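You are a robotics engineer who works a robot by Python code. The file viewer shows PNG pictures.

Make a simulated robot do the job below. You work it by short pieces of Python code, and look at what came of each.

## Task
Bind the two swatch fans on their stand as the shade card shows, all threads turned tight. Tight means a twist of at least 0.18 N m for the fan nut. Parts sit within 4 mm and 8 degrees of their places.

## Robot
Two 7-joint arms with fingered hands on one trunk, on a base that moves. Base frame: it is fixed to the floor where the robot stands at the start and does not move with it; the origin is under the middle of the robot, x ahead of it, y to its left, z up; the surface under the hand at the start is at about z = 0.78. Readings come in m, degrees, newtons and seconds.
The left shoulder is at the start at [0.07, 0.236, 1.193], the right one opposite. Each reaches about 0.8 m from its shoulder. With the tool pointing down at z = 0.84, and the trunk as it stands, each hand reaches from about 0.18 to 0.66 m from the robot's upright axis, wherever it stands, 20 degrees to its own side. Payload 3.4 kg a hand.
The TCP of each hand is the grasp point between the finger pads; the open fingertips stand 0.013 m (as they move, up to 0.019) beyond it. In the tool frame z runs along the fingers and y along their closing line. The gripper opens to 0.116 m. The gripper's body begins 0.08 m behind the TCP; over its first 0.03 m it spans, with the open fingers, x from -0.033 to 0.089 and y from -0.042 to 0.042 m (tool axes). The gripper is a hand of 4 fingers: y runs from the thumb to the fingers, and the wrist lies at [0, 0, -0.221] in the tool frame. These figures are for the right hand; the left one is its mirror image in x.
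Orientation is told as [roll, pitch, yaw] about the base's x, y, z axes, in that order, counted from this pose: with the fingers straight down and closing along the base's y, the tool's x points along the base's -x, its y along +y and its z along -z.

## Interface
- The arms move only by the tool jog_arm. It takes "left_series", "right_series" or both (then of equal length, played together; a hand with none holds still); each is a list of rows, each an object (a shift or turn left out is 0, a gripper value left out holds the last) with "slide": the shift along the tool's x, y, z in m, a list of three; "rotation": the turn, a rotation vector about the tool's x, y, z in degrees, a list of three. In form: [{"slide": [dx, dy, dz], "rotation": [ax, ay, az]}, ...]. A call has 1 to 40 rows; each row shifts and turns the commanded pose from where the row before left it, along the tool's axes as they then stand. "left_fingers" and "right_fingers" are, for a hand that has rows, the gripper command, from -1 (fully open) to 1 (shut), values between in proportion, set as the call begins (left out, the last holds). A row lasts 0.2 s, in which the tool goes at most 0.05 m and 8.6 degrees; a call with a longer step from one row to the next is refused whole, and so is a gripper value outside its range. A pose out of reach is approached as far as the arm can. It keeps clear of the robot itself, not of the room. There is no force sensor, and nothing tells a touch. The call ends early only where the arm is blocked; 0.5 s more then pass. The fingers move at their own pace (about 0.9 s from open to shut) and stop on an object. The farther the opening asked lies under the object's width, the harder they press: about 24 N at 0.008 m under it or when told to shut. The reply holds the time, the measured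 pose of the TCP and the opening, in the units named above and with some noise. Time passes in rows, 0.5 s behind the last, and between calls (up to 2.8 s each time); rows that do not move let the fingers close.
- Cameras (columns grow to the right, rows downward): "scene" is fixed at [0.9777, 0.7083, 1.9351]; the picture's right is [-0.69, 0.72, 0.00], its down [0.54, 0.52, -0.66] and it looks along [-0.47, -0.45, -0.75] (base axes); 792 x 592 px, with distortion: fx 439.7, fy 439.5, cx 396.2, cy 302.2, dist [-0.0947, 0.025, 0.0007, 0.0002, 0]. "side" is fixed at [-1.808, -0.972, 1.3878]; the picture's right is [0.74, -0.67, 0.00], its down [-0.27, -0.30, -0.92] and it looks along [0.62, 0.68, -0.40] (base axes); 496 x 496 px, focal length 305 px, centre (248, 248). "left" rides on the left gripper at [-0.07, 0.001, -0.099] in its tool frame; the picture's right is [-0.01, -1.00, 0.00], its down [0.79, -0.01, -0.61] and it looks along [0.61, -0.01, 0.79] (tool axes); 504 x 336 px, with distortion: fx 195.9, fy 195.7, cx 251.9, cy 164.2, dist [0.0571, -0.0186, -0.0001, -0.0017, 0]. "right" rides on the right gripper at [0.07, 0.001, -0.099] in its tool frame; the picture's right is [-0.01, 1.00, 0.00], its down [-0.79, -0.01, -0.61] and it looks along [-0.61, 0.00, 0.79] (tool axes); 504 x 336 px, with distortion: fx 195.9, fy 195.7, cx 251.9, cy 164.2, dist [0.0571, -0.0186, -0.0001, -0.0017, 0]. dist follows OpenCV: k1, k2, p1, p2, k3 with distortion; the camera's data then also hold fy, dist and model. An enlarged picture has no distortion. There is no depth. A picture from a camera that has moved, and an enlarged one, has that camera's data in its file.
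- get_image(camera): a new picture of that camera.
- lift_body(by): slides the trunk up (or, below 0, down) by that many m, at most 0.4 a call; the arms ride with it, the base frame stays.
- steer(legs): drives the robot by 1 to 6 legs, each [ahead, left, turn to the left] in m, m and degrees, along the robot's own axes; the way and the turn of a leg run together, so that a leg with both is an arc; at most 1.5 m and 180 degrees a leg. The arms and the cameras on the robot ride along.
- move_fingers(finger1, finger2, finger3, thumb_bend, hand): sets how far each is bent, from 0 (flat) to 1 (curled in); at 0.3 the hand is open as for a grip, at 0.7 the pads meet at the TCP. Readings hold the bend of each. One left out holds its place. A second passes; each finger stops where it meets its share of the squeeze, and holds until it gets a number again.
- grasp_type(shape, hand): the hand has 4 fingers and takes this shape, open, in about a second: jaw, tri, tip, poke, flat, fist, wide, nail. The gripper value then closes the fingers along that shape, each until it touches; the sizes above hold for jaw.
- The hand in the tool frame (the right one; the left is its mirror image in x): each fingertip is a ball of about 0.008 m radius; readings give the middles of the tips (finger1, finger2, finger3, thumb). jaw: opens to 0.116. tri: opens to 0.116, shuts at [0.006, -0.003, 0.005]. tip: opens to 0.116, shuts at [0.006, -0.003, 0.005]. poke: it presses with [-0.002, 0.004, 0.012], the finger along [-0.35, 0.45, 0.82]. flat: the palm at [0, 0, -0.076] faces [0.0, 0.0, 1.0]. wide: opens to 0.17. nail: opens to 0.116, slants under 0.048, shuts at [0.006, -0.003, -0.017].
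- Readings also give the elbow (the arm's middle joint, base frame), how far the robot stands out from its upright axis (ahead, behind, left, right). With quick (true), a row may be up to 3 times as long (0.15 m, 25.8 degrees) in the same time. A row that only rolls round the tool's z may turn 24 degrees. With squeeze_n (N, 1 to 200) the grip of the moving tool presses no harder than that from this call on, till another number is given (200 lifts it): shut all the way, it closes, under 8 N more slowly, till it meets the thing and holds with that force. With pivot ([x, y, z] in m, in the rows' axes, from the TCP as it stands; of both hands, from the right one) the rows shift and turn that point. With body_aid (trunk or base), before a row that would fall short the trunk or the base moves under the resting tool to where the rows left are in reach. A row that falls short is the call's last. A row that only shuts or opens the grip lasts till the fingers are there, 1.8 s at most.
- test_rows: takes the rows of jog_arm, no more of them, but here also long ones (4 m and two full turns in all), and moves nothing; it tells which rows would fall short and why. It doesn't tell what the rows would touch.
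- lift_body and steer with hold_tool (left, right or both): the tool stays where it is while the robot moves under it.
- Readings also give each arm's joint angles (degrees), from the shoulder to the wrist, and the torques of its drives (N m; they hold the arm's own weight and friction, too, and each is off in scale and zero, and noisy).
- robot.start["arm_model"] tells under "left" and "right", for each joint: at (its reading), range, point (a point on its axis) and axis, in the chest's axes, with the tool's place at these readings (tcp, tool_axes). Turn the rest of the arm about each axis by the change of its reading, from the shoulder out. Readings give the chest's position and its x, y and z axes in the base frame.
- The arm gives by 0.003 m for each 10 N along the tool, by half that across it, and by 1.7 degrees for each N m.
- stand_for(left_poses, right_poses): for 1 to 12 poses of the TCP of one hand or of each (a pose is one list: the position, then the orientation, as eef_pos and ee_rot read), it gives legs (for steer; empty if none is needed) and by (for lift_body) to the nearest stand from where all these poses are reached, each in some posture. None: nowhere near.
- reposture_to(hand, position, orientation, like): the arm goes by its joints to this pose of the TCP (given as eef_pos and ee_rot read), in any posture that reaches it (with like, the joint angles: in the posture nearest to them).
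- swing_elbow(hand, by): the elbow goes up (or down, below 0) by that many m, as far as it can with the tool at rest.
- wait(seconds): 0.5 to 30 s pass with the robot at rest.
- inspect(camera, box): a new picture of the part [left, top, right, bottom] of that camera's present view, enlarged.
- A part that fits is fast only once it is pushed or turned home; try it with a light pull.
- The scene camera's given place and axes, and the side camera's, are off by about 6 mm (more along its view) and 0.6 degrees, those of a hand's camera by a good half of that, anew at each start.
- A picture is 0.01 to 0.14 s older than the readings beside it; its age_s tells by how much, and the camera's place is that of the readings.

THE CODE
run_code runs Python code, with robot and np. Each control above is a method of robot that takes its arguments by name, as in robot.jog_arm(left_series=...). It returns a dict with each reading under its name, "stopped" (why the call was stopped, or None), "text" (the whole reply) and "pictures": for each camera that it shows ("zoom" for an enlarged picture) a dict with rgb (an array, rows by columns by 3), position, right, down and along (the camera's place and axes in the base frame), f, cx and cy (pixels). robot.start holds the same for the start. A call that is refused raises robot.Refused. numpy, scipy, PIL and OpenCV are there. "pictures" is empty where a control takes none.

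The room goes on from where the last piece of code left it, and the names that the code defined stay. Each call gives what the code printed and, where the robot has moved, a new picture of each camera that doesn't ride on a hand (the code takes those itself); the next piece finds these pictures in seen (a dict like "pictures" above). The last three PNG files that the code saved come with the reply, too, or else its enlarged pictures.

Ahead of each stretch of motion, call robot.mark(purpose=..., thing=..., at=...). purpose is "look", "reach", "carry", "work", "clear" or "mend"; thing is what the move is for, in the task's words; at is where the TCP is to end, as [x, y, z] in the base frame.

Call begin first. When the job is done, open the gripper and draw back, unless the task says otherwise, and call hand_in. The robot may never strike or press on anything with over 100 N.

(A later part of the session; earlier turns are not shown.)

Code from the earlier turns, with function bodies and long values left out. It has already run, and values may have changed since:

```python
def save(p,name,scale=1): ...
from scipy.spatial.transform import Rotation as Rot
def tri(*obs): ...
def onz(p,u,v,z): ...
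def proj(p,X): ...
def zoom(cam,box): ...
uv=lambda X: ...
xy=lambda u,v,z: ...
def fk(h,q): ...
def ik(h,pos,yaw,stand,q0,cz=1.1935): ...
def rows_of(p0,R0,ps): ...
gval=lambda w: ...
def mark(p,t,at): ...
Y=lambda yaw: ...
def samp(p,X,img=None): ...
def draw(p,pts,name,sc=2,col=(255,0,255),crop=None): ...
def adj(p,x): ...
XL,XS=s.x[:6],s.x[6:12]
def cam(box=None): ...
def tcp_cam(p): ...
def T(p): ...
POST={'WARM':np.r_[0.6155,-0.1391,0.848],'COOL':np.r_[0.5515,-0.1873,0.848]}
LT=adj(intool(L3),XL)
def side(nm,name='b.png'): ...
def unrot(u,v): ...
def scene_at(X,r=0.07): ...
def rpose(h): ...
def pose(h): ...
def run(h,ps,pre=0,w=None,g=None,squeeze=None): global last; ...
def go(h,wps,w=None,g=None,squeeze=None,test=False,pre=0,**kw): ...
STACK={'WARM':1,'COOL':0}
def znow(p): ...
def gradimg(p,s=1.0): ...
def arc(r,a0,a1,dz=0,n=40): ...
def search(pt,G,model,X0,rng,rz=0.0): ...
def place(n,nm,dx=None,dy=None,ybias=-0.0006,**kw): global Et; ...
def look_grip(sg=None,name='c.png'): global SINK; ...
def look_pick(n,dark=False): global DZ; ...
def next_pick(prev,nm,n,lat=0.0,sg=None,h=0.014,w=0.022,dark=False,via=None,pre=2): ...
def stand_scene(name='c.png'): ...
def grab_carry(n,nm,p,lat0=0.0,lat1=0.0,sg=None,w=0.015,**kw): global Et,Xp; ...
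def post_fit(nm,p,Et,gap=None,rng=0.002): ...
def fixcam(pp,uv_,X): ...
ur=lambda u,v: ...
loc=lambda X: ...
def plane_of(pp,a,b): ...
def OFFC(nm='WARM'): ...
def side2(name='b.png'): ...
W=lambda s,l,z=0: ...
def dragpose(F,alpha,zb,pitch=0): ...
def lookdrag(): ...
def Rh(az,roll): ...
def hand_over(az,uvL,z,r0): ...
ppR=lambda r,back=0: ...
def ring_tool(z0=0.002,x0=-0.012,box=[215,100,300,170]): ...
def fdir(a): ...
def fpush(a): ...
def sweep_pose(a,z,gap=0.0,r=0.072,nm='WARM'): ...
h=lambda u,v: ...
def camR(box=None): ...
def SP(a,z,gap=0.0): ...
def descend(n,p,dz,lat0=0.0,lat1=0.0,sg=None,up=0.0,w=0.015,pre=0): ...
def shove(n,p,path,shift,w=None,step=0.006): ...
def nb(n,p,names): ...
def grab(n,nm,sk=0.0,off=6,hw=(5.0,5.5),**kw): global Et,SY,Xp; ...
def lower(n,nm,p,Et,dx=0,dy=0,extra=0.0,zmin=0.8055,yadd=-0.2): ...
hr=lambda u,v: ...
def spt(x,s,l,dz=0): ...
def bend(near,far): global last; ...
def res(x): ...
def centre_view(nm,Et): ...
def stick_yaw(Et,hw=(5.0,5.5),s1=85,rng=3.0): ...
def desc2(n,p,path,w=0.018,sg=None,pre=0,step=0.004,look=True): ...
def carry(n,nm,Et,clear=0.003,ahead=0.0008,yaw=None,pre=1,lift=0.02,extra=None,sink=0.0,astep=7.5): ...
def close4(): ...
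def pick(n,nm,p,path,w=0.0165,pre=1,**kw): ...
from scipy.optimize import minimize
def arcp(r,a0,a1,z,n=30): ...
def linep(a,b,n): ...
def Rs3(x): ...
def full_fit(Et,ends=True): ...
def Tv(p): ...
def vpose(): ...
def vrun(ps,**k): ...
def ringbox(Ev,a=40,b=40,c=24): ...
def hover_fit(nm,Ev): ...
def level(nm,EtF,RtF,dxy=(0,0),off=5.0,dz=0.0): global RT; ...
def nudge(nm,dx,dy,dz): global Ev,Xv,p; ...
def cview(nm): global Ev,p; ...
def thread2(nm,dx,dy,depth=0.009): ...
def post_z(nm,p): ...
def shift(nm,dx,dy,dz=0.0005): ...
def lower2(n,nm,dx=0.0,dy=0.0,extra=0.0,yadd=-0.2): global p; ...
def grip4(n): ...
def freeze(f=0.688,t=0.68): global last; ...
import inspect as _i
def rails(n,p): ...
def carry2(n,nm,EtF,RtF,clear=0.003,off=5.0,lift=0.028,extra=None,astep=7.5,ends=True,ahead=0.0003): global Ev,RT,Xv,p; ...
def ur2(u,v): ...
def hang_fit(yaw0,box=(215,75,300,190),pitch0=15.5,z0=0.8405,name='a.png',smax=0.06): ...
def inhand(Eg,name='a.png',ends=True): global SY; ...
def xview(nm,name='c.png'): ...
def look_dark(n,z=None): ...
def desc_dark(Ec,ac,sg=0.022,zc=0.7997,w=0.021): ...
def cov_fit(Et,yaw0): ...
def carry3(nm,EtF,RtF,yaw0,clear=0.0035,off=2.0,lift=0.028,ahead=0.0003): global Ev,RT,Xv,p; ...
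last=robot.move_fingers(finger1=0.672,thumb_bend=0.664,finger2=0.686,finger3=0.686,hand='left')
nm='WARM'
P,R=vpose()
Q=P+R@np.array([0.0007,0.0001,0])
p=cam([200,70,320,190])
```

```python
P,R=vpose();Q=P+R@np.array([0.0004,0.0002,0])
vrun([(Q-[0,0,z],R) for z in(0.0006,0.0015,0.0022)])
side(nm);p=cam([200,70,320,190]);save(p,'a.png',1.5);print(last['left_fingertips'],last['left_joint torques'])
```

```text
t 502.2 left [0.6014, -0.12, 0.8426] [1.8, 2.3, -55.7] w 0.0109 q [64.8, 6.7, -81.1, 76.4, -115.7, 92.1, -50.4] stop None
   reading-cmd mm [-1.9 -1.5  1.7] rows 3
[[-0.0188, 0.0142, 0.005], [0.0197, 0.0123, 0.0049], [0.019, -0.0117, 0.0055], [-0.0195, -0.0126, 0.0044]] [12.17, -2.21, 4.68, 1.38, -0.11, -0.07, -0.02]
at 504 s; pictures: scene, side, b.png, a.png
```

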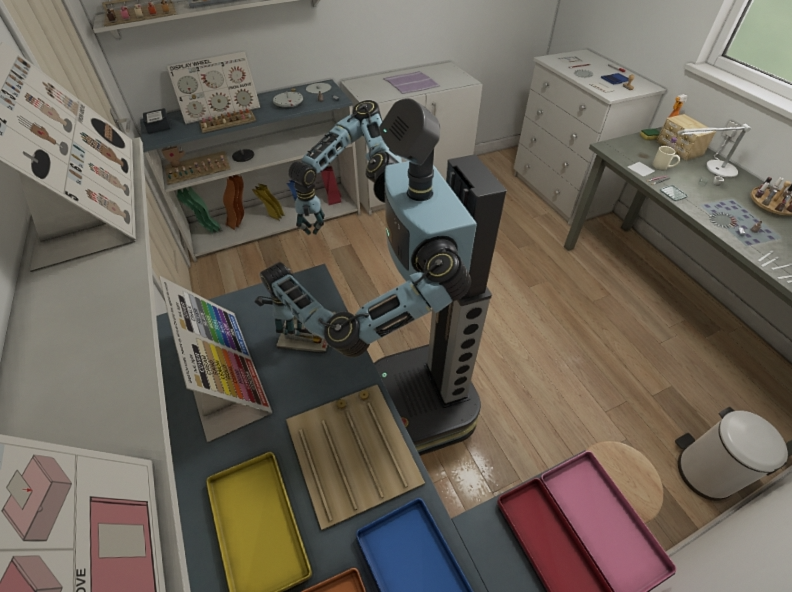

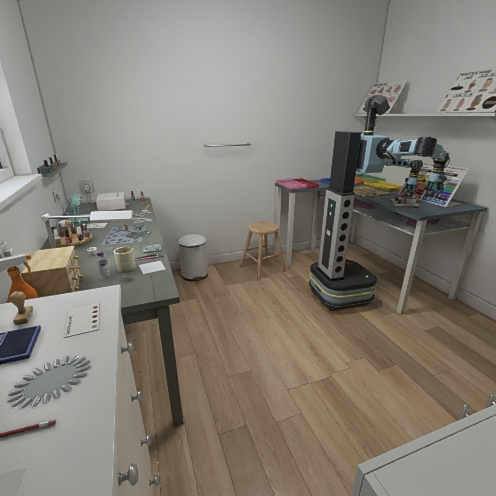

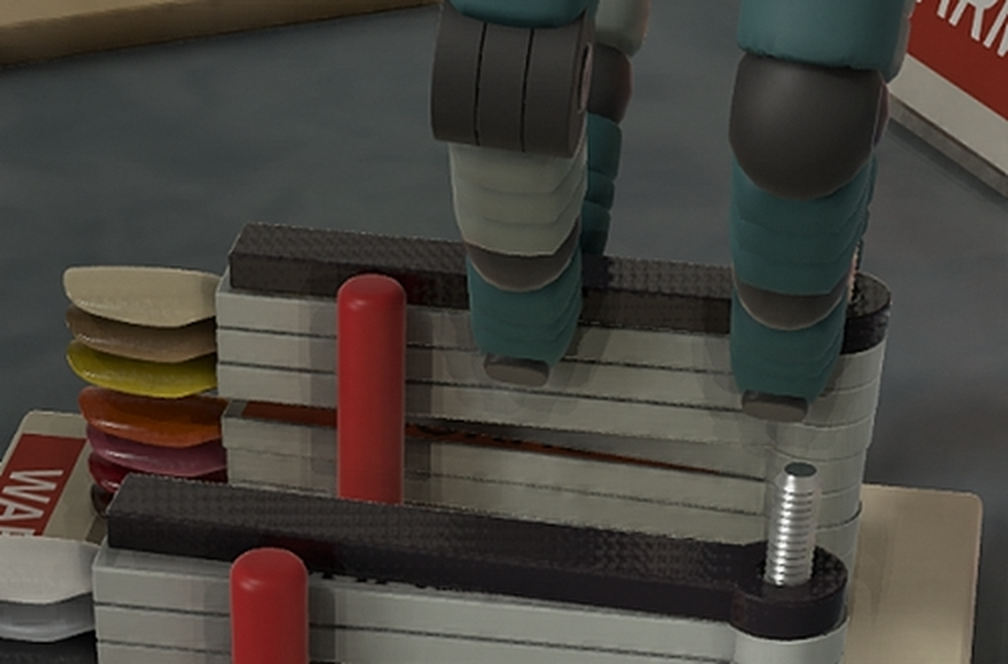

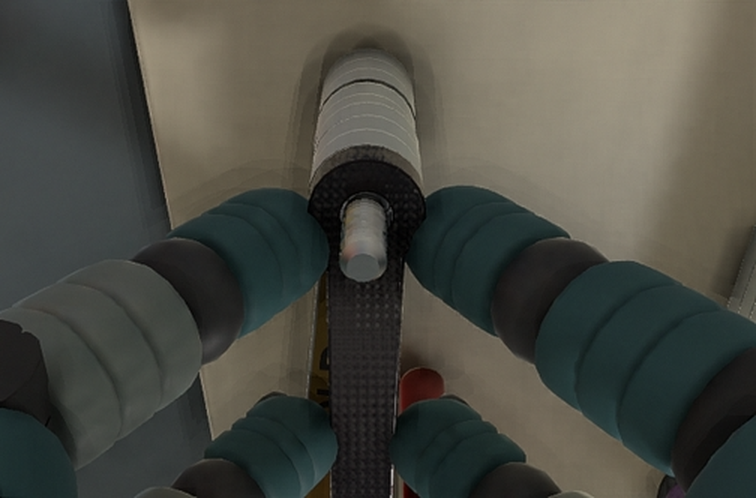

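```python
ps=scene_at(xy(0.51,0.40,0.795),0.042);save(ps,'a.png',1.3)
print(robot.start.keys());print(robot.start['text'][:200])
pc=adj(zoom('scene',[150,270,290,425]),XS);save(pc,'c.png',1.3)
try: print({k:v for k,v in robot.start['arm_model']['left'].items()} if isinstance(robot.start['arm_model']['left'],dict) else robot.start['arm_model']['left'])
except Exception as e: print(e)
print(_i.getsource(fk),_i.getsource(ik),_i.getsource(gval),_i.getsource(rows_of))
```

```text
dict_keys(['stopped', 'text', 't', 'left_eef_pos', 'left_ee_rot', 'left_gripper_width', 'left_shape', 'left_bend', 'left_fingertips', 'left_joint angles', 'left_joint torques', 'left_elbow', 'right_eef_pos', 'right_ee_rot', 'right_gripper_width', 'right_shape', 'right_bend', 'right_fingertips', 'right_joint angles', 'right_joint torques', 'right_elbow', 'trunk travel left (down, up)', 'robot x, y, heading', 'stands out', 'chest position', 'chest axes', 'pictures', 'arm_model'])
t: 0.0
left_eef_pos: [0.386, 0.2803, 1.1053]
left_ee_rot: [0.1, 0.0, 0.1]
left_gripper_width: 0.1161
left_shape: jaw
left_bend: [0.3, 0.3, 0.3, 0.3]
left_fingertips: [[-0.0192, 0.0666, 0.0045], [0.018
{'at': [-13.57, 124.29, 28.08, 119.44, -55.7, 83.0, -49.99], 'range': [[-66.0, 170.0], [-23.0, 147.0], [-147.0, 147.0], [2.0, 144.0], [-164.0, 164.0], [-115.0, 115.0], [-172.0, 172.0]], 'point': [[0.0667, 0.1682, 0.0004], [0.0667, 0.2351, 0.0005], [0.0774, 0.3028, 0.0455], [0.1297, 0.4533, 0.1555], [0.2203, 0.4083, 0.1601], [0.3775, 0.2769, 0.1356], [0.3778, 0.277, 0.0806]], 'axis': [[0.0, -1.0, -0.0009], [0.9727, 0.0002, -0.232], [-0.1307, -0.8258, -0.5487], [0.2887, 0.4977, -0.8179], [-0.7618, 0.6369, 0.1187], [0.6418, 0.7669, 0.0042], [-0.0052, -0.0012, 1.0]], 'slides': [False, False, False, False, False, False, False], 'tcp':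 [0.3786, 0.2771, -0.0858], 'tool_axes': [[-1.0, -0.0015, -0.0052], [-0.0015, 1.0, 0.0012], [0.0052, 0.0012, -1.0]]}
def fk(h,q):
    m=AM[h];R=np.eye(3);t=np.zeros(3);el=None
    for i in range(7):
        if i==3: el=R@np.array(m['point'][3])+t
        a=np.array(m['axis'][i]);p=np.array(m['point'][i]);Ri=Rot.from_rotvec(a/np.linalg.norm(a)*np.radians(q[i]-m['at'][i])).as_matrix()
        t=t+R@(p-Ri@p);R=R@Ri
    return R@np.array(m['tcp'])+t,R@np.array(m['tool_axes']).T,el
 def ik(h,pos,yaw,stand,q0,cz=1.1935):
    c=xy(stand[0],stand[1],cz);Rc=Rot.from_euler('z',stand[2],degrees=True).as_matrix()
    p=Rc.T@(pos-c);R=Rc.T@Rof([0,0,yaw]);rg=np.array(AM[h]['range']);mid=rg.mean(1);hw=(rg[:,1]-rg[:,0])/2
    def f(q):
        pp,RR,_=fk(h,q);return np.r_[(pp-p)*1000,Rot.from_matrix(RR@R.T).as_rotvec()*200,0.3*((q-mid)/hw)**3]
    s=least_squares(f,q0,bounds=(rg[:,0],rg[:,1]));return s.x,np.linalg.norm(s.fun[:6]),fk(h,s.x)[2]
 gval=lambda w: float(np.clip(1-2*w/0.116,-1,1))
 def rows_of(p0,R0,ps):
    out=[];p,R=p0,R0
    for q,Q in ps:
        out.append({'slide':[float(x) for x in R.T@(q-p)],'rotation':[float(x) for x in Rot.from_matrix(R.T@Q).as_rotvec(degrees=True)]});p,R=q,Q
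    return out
at 508 s; pictures: a.png, c.png
```

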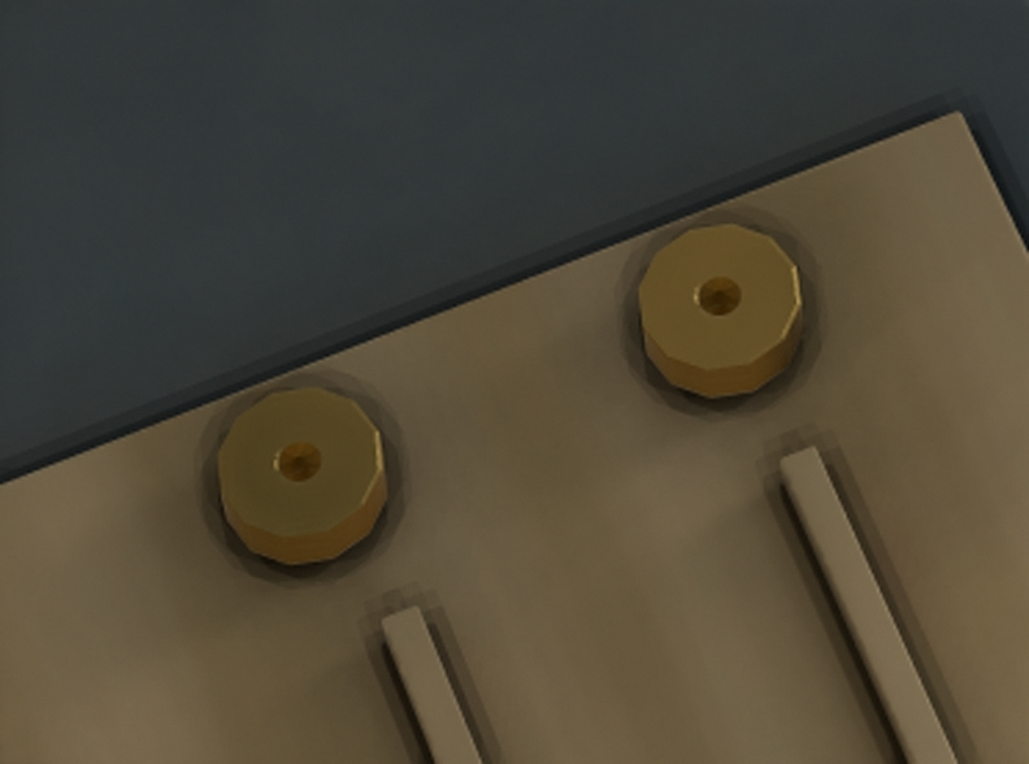

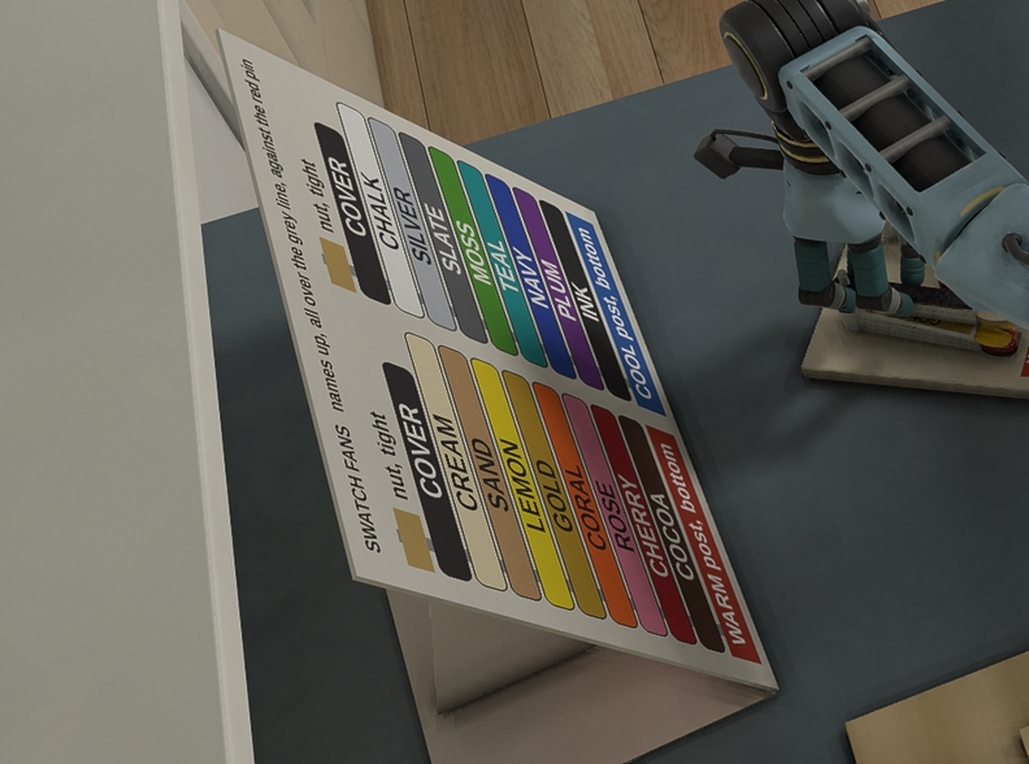

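```python
k=1.3
NUT=[onz(ps,300/k,461/k,0.80),onz(ps,719/k,296/k,0.80)]
print(NUT,[uv(x) for x in NUT],np.linalg.norm(onz(ps,218/k,462/k,0.8)-onz(ps,383/k,461/k,0.8)),np.linalg.norm(onz(ps,279/k,461/k,0.8)-onz(ps,321/k,461/k,0.8)))
RT=np.eye(3)
P,R=pose('left');U=P.copy();U[2]=0.882;H=NUT[0].copy();H[2]=0.845;m=H+(U-H)*0.25;m[2]=0.88
wps=[(U,None),(m,Y(40)),(H,Y(68))]
print(go('left',wps,test=True,step=0.046,astep=8.3,rnd=0.008))
mark('reach','fan nut',NUT[0])
go('left',wps,w=0.036,pre=1,step=0.046,astep=8.3,rnd=0.008)
STACK['WARM']=9;side('WARM')
last=robot.grasp_type(shape='tri',hand='left');print(last['left_fingertips'],last['left_bend'],last['left_gripper_width'])
save(cam(),'a.png',2)
```

```text
[array([0.657 , 0.1684, 0.8   ]), array([0.5923, 0.1947, 0.8   ])] [array([0.5461, 0.4023, 0.8   ]), array([0.4763, 0.4024, 0.8   ])] 0.025648716895078597 0.00653266045062198
every row is in reach
left fingertips at the last pose, as now bent (base frame): [[0.651, 0.19, 0.842], [0.638, 0.155, 0.841], [0.66, 0.145, 0.841], [0.676, 0.18, 0.841]]
t 516.5 left [0.6563, 0.1689, 0.8444] [0.2, -0.1, 67.8] w 0.0355 q [37.7, 66.7, -57.5, 122.9, -114.8, 86.1, 56.7] stop None
   reading-cmd mm [-0.7  0.5 -0.6] rows 19
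[[-0.0196, 0.0636, 0.0047], [0.0188, 0.0642, 0.0046], [0.0193, -0.0653, 0.005], [-0.0189, -0.065, 0.0046]] [0.31, 0.31, 0.31, 0.31] 0.1143
at 517 s; pictures: scene, side, b.png, a.png
```

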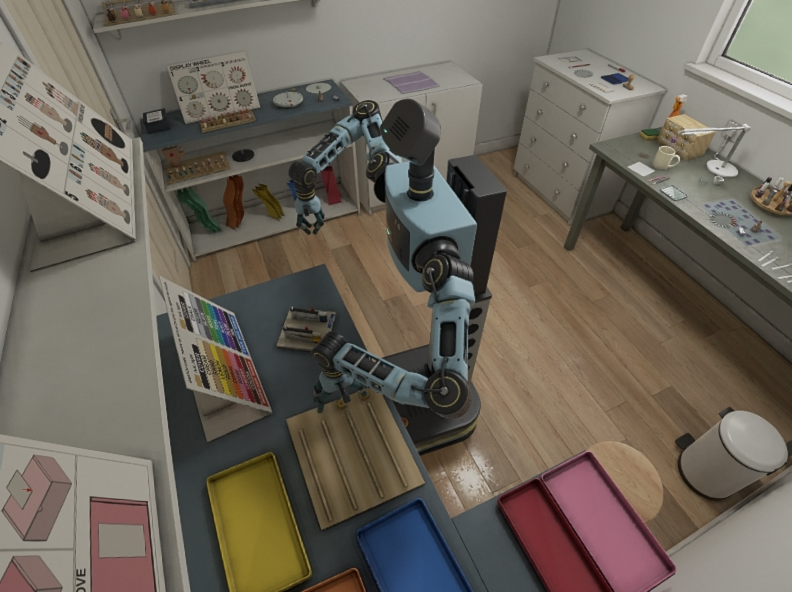

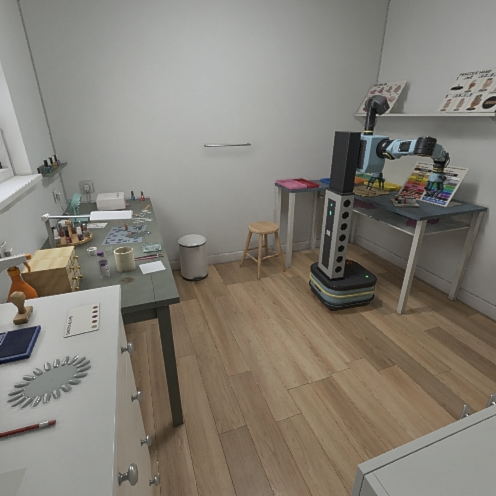

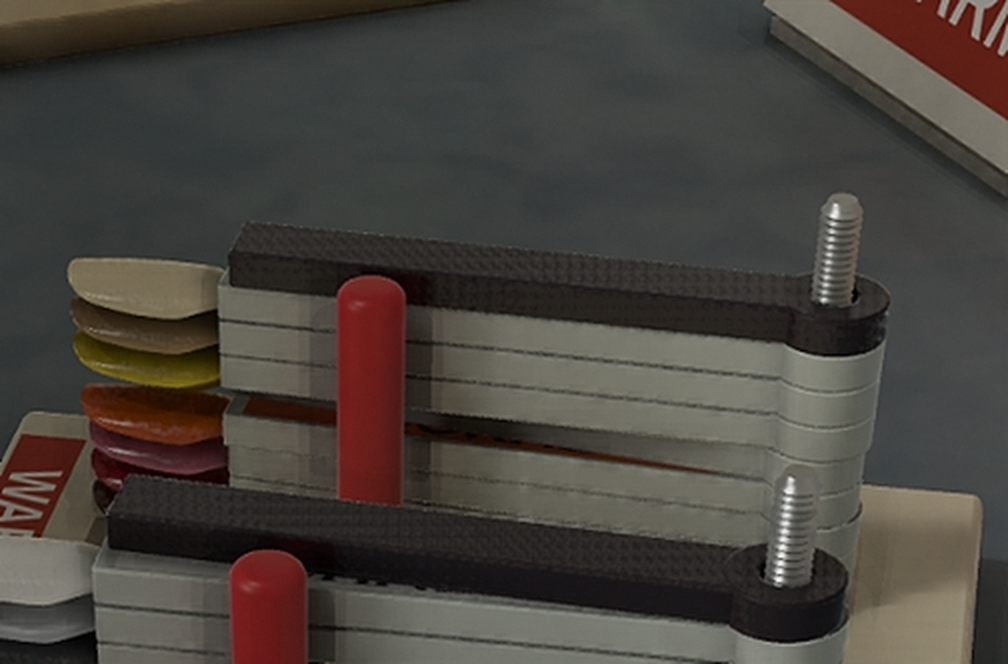

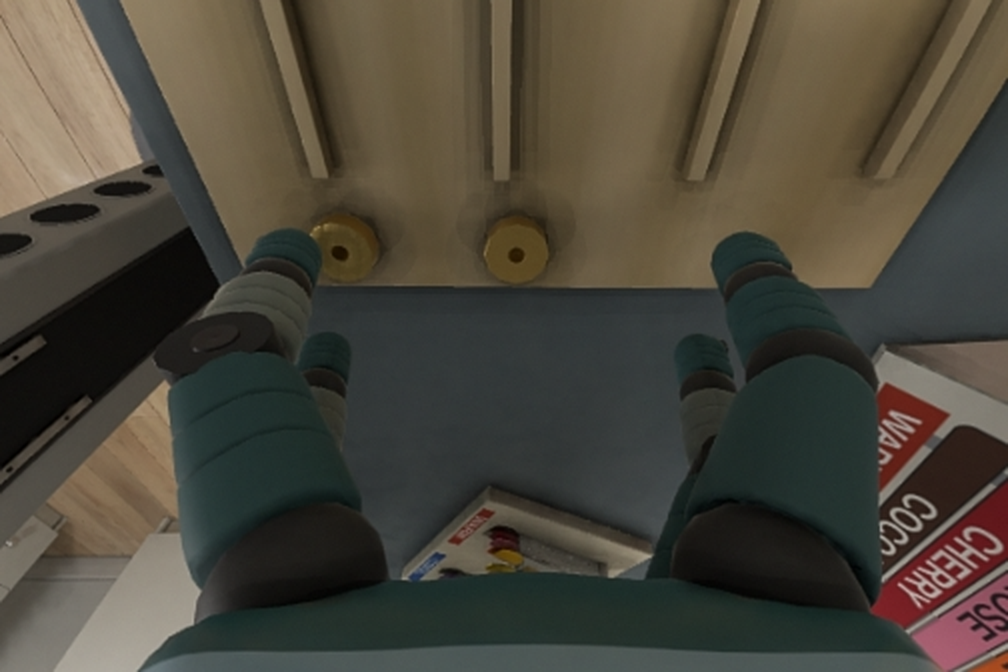

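```python
P,R=pose('left');G=P.copy();G[2]=0.822
go('left',[(G,R)],w=0.036,step=0.01,acc=0.008,squeeze=12)
print(last['left_fingertips'],last['left_bend'],last['left_gripper_width'],last['left_shape'])
save(cam([130,40,370,220]),'a.png',2)
```

```text
t 518.6 left [0.6562, 0.169, 0.8234] [0.3, -0.2, 67.6] w 0.0463 q [35.9, 65.6, -59.0, 120.6, -117.3, 83.6, 55.9] stop None
   reading-cmd mm [-0.8  0.6  1.4] rows 3
[[-0.0188, 0.033, 0.0048], [0.0192, 0.0315, 0.0054], [0.0188, -0.0339, 0.0045], [-0.0193, -0.0287, 0.0053]] [0.53, 0.53, 0.52, 0.55] 0.0463 tri
at 519 s; pictures: scene, side, a.png
```

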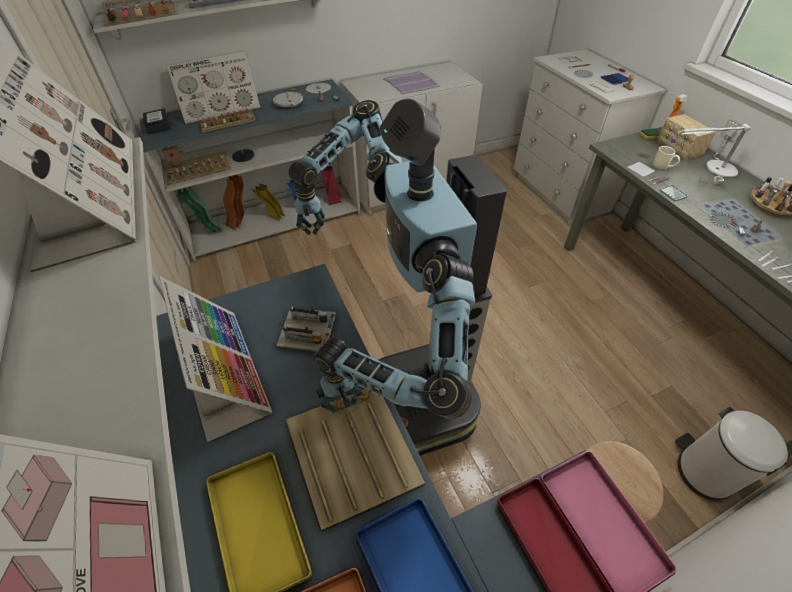

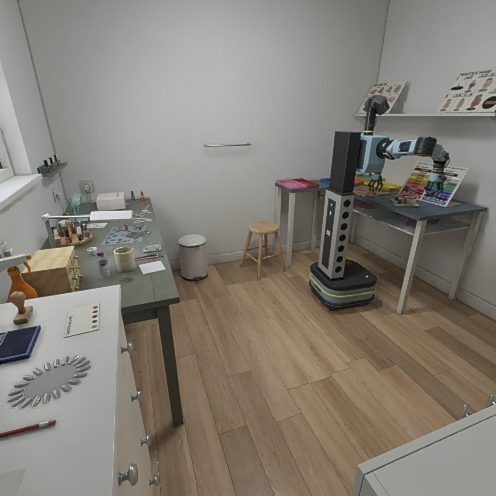

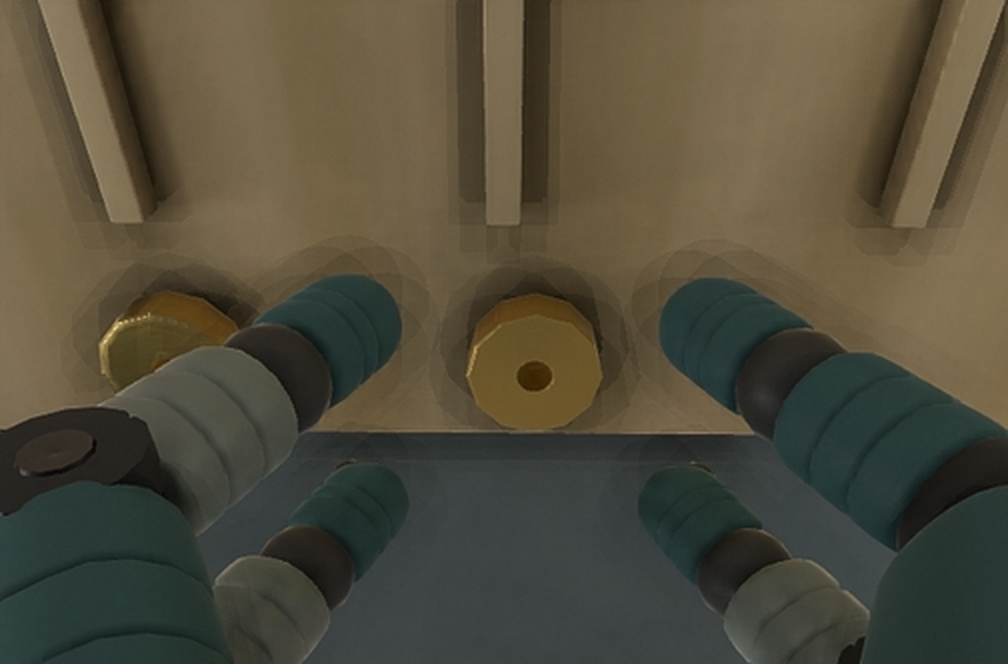

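```python
def ngon(ang,r=0.0128,n=12,k=8):
    V=np.array([[np.cos(a),np.sin(a),0] for a in np.radians(ang+np.arange(n+1)*360/n)])*r
    return np.vstack([V[i]+(V[i+1]-V[i])*t for i in range(n) for t in np.linspace(0.1,0.9,k)])
CIRC=np.array([[np.cos(a),np.sin(a),0] for a in np.radians(np.arange(0,360,10))])
def nut_fit(E0,fixz=True,r=None,name='a.png',half=34,tilt=False,h=None):
    q=proj(LT,E0)[0];pt=T(cam([q[0]-half*1.5,q[1]-half,q[0]+half*1.5,q[1]+half]));G=gradimg(pt,1.2);v=(E0-pt['position']);v=v/v[2]
    def model(x):
        E=np.r_[x[:2],E0[2]*1000]/1000+(0 if fixz else v*x[4]/1000);rr=x[3]/1000 if r is None else r
        R=Rot.from_euler('yx',x[5:7],degrees=True).as_matrix() if tilt else np.eye(3)
        M=ngon(x[2],rr);B=M[M[:,0]<-0.6*rr]+[0,0,NH if h is None else h]
        return E,R,E+M@R.T,E+CIRC*0.00325@R.T,E+B@R.T
    def sc(x):
        E,R,M,C,B=model(x);f=lambda X:np.nan_to_num(samp(pt,X,G)).mean()
        return -(f(M)+0.4*f(C)+0.3*f(B))
    best=[];rg=np.random.default_rng(0)
    for k in range(30):
        x0=np.r_[E0[:2]*1000+rg.normal(size=2)*1.0,rg.uniform(0,30),12.8,rg.normal()*0.7,0,0]
        s=minimize(sc,x0,method='Nelder-Mead',options=dict(initial_simplex=np.vstack([x0,x0+np.diag([.5,.5,6,.3,.8,3,3])]),xatol=0.01,fatol=1e-4,maxfev=600));best.append((s.fun,s.x))
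    best.sort(key=lambda t:t[0]);x=best[0][1];E,R,M,C,B=model(x)
    draw(pt,proj(pt,np.vstack([M,C,B])),name)
    print('nut top in tool',np.round(E*1000,2),'corner at',round(x[2]%30,1),'r',round(x[3],2) if r is None else r,'tilt',np.round(x[5:7],1) if tilt else '',[round(b[0],3) for b in best[:4]]);return E,x[2]%30,R
NH=0.009
p=cam();Pr,Rr=rpose('left');E0=Rr.T@(NUT[0]-Pr);E0[2]=znow(p)-0.80;print(E0*1000)
X,e=tri((p,*proj(p,tcp_cam(p)[0]+tcp_cam(p)[1]@E0)[0]),(ps,300/1.3,461/1.3))
En,an,_=nut_fit(E0,half=22)
Pc,Rc=tcp_cam(p);Xw=Pc+Rc@En;X,e=tri((p,*proj(p,Xw)[0]),(ps,300/1.3,461/1.3));print(Xw,X,e)
pz=cam([150,105,200,140]);save(pz,'c.png',2)
```

```text
[ 0.3013 -1.1259 22.6436]
nut top in tool [ 0.9  -1.52 22.64] corner at 0.1 r 13.02 tilt  [np.float64(-0.861), np.float64(-0.861), np.float64(-0.861), np.float64(-0.861)]
[0.6572 0.1683 0.7997] [0.6574 0.169  0.801 ] [0.0001 0.0001]
at 519 s; pictures: a.png, c.png
```

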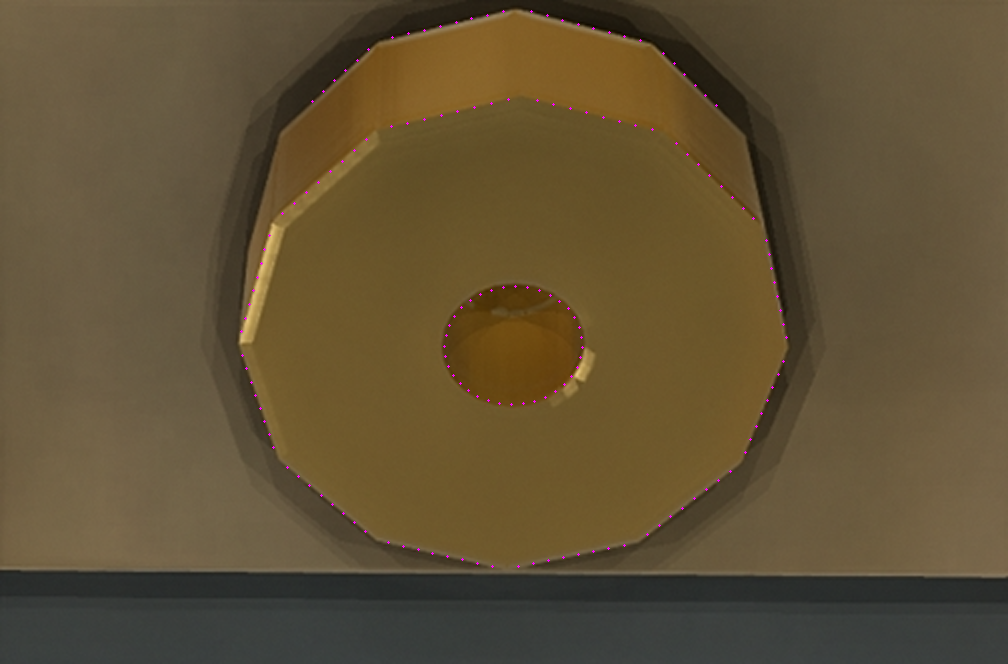

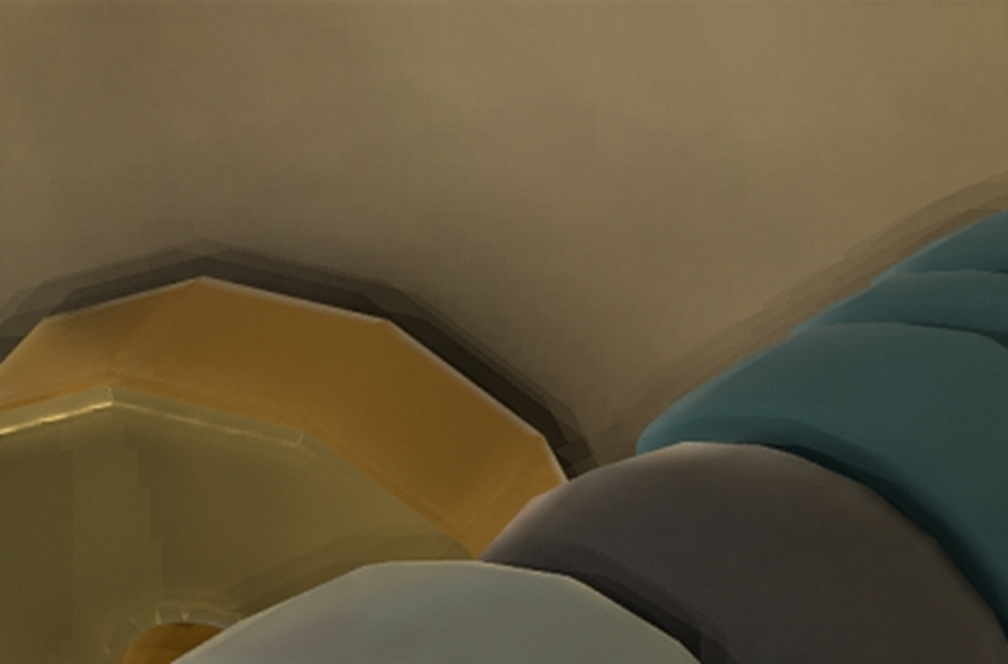

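```python
P,R=pose('left');Nw=P+R@np.r_[En[:2],0];Rg=Y(83);G=Nw-Rg@np.array([-0.019,0,0]);G[2]=0.8012
mark('reach','fan nut',G)
go('left',[(G+[0,0,0.016],Rg),(G,Rg)],w=0.036,step=0.012,acc=0.007,end=0.004,rnd=0.002)
print(last['left_fingertips'],last['left_bend'],last['left_joint torques'])
En,an,_=nut_fit(np.array([-0.019,0,znow(cam())-0.8003]),fixz=False,r=0.013,half=30)
```

```text
t 521.2 left [0.6546, 0.1489, 0.8019] [0.4, -0.2, 82.6] w 0.0371 q [34.6, 59.4, -59.4, 116.6, -121.2, 84.6, 71.7] stop None
   reading-cmd mm [-1.2  0.7  0.7] rows 5
[[-0.0191, 0.0268, 0.0051], [0.0189, 0.0259, 0.0051], [0.0194, -0.0265, 0.0048], [-0.0197, -0.0256, 0.004]] [0.58, 0.58, 0.57, 0.57] [7.48, 3.71, 4.41, 2.36, -0.09, 0.13, 0.05]
nut top in tool [-20.03  -0.37   2.79] corner at 14.7 r 0.013 tilt  [np.float64(-0.775), np.float64(-0.775), np.float64(-0.775), np.float64(-0.775)]
at 521 s; pictures: scene, side, a.png
```

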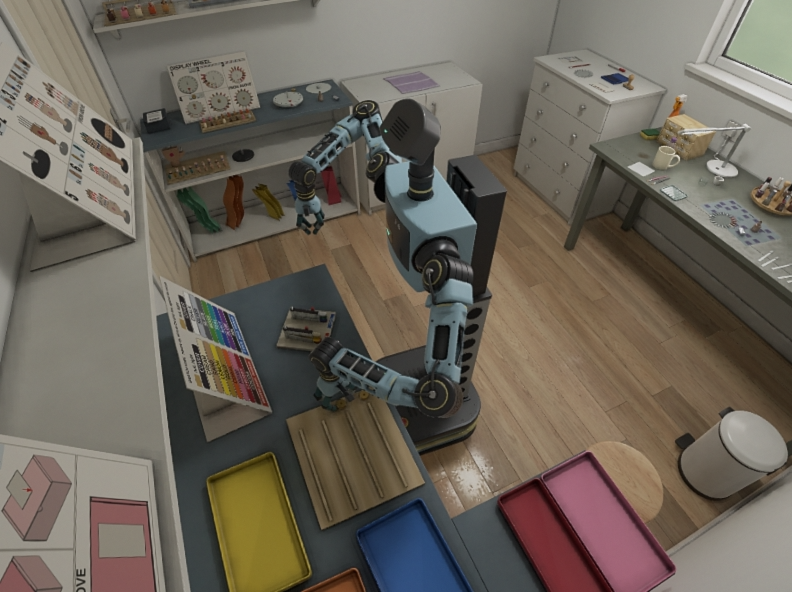

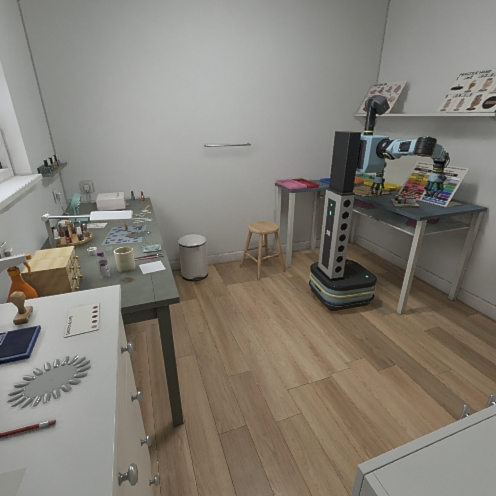

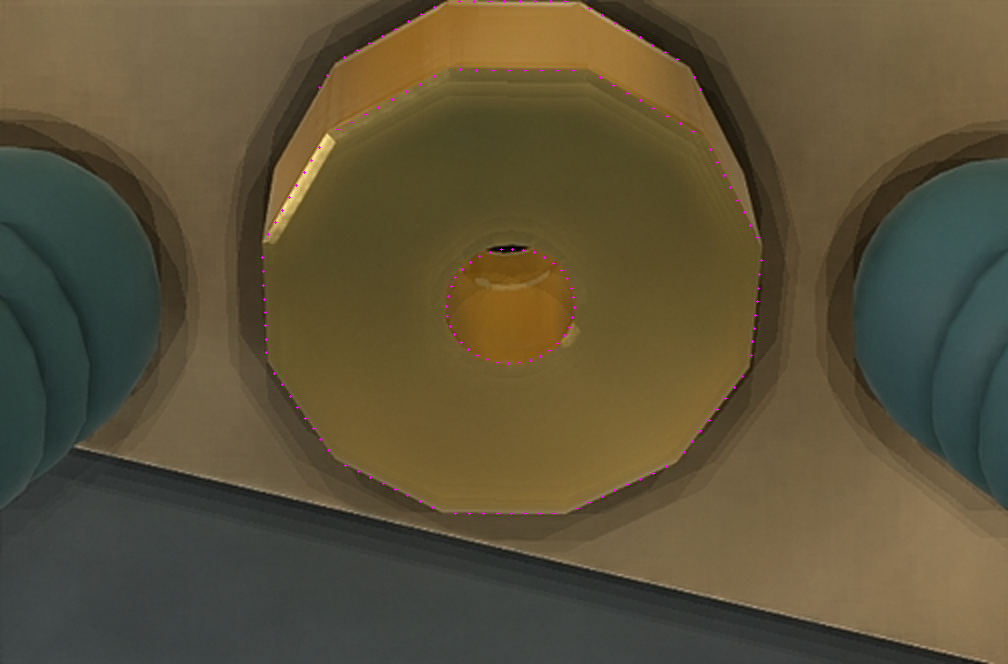

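```python
P,R=pose('left');P=P+R@np.array([-0.0008,-0.0002,0]);mark('carry','fan nut',P+[0,0,0.012])
run('left',[(P,R)]*4+[(P+[0,0,0.004],R),(P+[0,0,0.012],R)],w=0.018,squeeze=14)
print(last['left_fingertips'],last['left_bend'],last['left_joint torques'])
En,an,Rn=nut_fit(np.array([-0.019,0,0.0028]),fixz=False,r=0.013,half=32,tilt=True)
```

```text
t 523.6 left [0.6535, 0.149, 0.8136] [0.4, -0.2, 82.6] w 0.0188 q [35.3, 60.1, -58.6, 118.0, -120.0, 85.9, 72.1] stop None
   reading-cmd mm [-2.6  0.1  0.4] rows 6
[[-0.019, 0.0168, 0.0044], [0.0191, 0.01, 0.0021], [0.0188, -0.0109, 0.0027], [-0.0192, -0.0184, 0.0053]] [0.64, 0.7, 0.69, 0.62] [8.34, 3.83, 4.8, 1.9, 0.03, 0.13, -0.01]
nut top in tool [-20.27  -0.97   3.  ] corner at 16.9 r 0.013 tilt [ 1.7 -0.4] [np.float64(-0.711), np.float64(-0.711), np.float64(-0.711), np.float64(-0.711)]
at 524 s; pictures: scene, side, a.png
```

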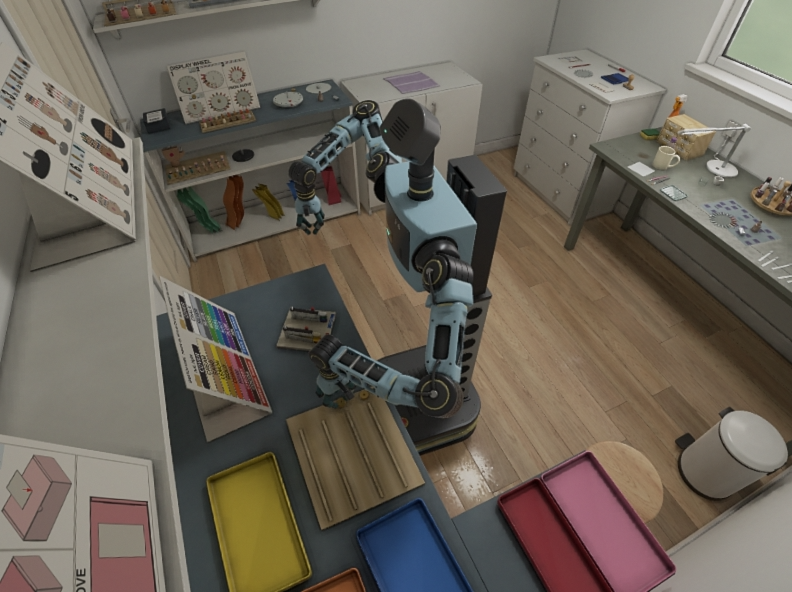

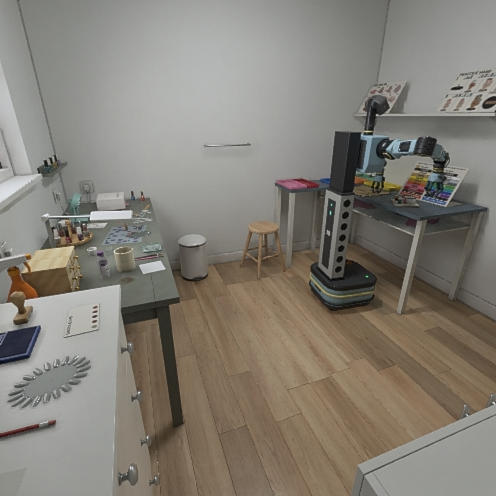

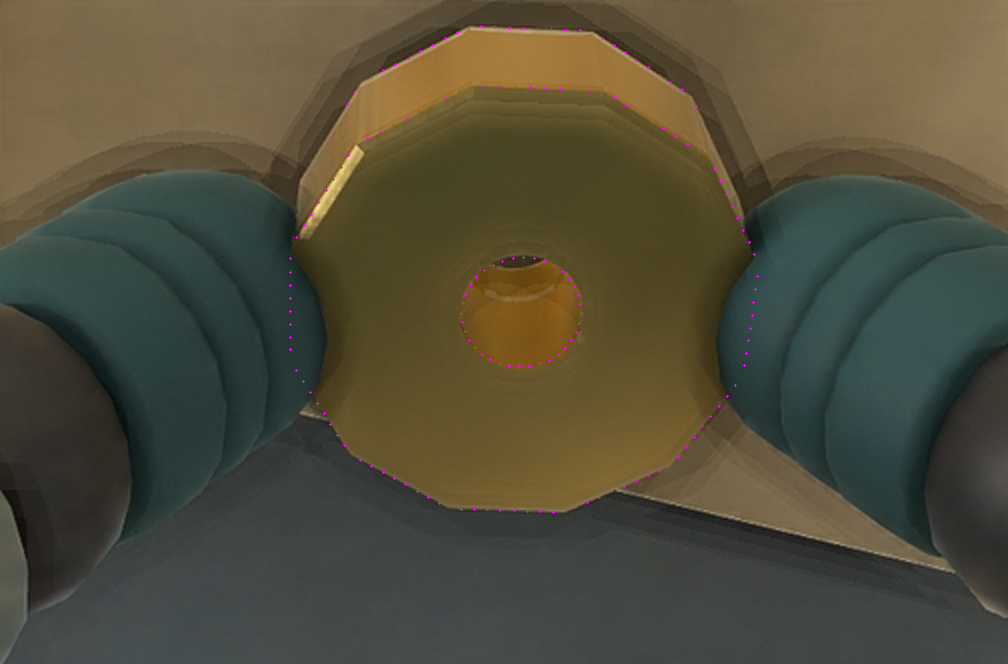

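```python
nm='WARM';YN=127.0;Rg=Y(YN)
P,R=pose('left');OFFN=np.array([0.0018,0.0008,0])
N0=POST[nm]+OFFN;H=N0+Rg@np.array([0.014,0,0])+[0,0,0.012+0.008]-Rg@En
a=P+[0,0,0.035];b=P+(H-P)*0.45;b[2]=0.892;c=H+[0,0,0.018]
wps=[(a,None),(b,Y(103)),(c,Rg),(H,Rg)]
print(go('left',wps,test=True,step=0.04,rnd=0.01))
mark('carry','fan nut',N0+[0,0,0.012]-Rg@En)
go('left',wps,step=0.04,acc=0.012,end=0.006,rnd=0.008)
En,an,Rn=nut_fit(En,fixz=False,r=0.013,half=32,tilt=True,name='c.png')
p=cam([205,40,310,150]);save(p,'a.png',1.5);side(nm);print(last['left_fingertips'])
```

```text
every row is in reach
left fingertips at the last pose, as now bent (base frame): [[0.61, -0.162, 0.866], [0.638, -0.189, 0.869], [0.655, -0.176, 0.869], [0.639, -0.141, 0.866]]
t 527.6 left [0.6323, -0.1666, 0.871] [-0.2, -0.5, 126.6] w 0.0197 q [64.5, -3.6, -68.9, 58.9, -123.4, 94.7, 120.7] stop None
   reading-cmd mm [-4.6  0.  -0. ] rows 13
nut top in tool [-20.06  -1.11   3.55] corner at 18.0 r 0.013 tilt [ 2.7 -0.4] [np.float64(-0.679), np.float64(-0.679), np.float64(-0.679), np.float64(-0.679)]
[[-0.019, 0.0168, 0.0044], [0.0188, 0.0121, 0.0031], [0.0186, -0.0132, 0.0036], [-0.0192, -0.0184, 0.0053]]
at 528 s; pictures: scene, side, c.png, a.png, b.png
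```

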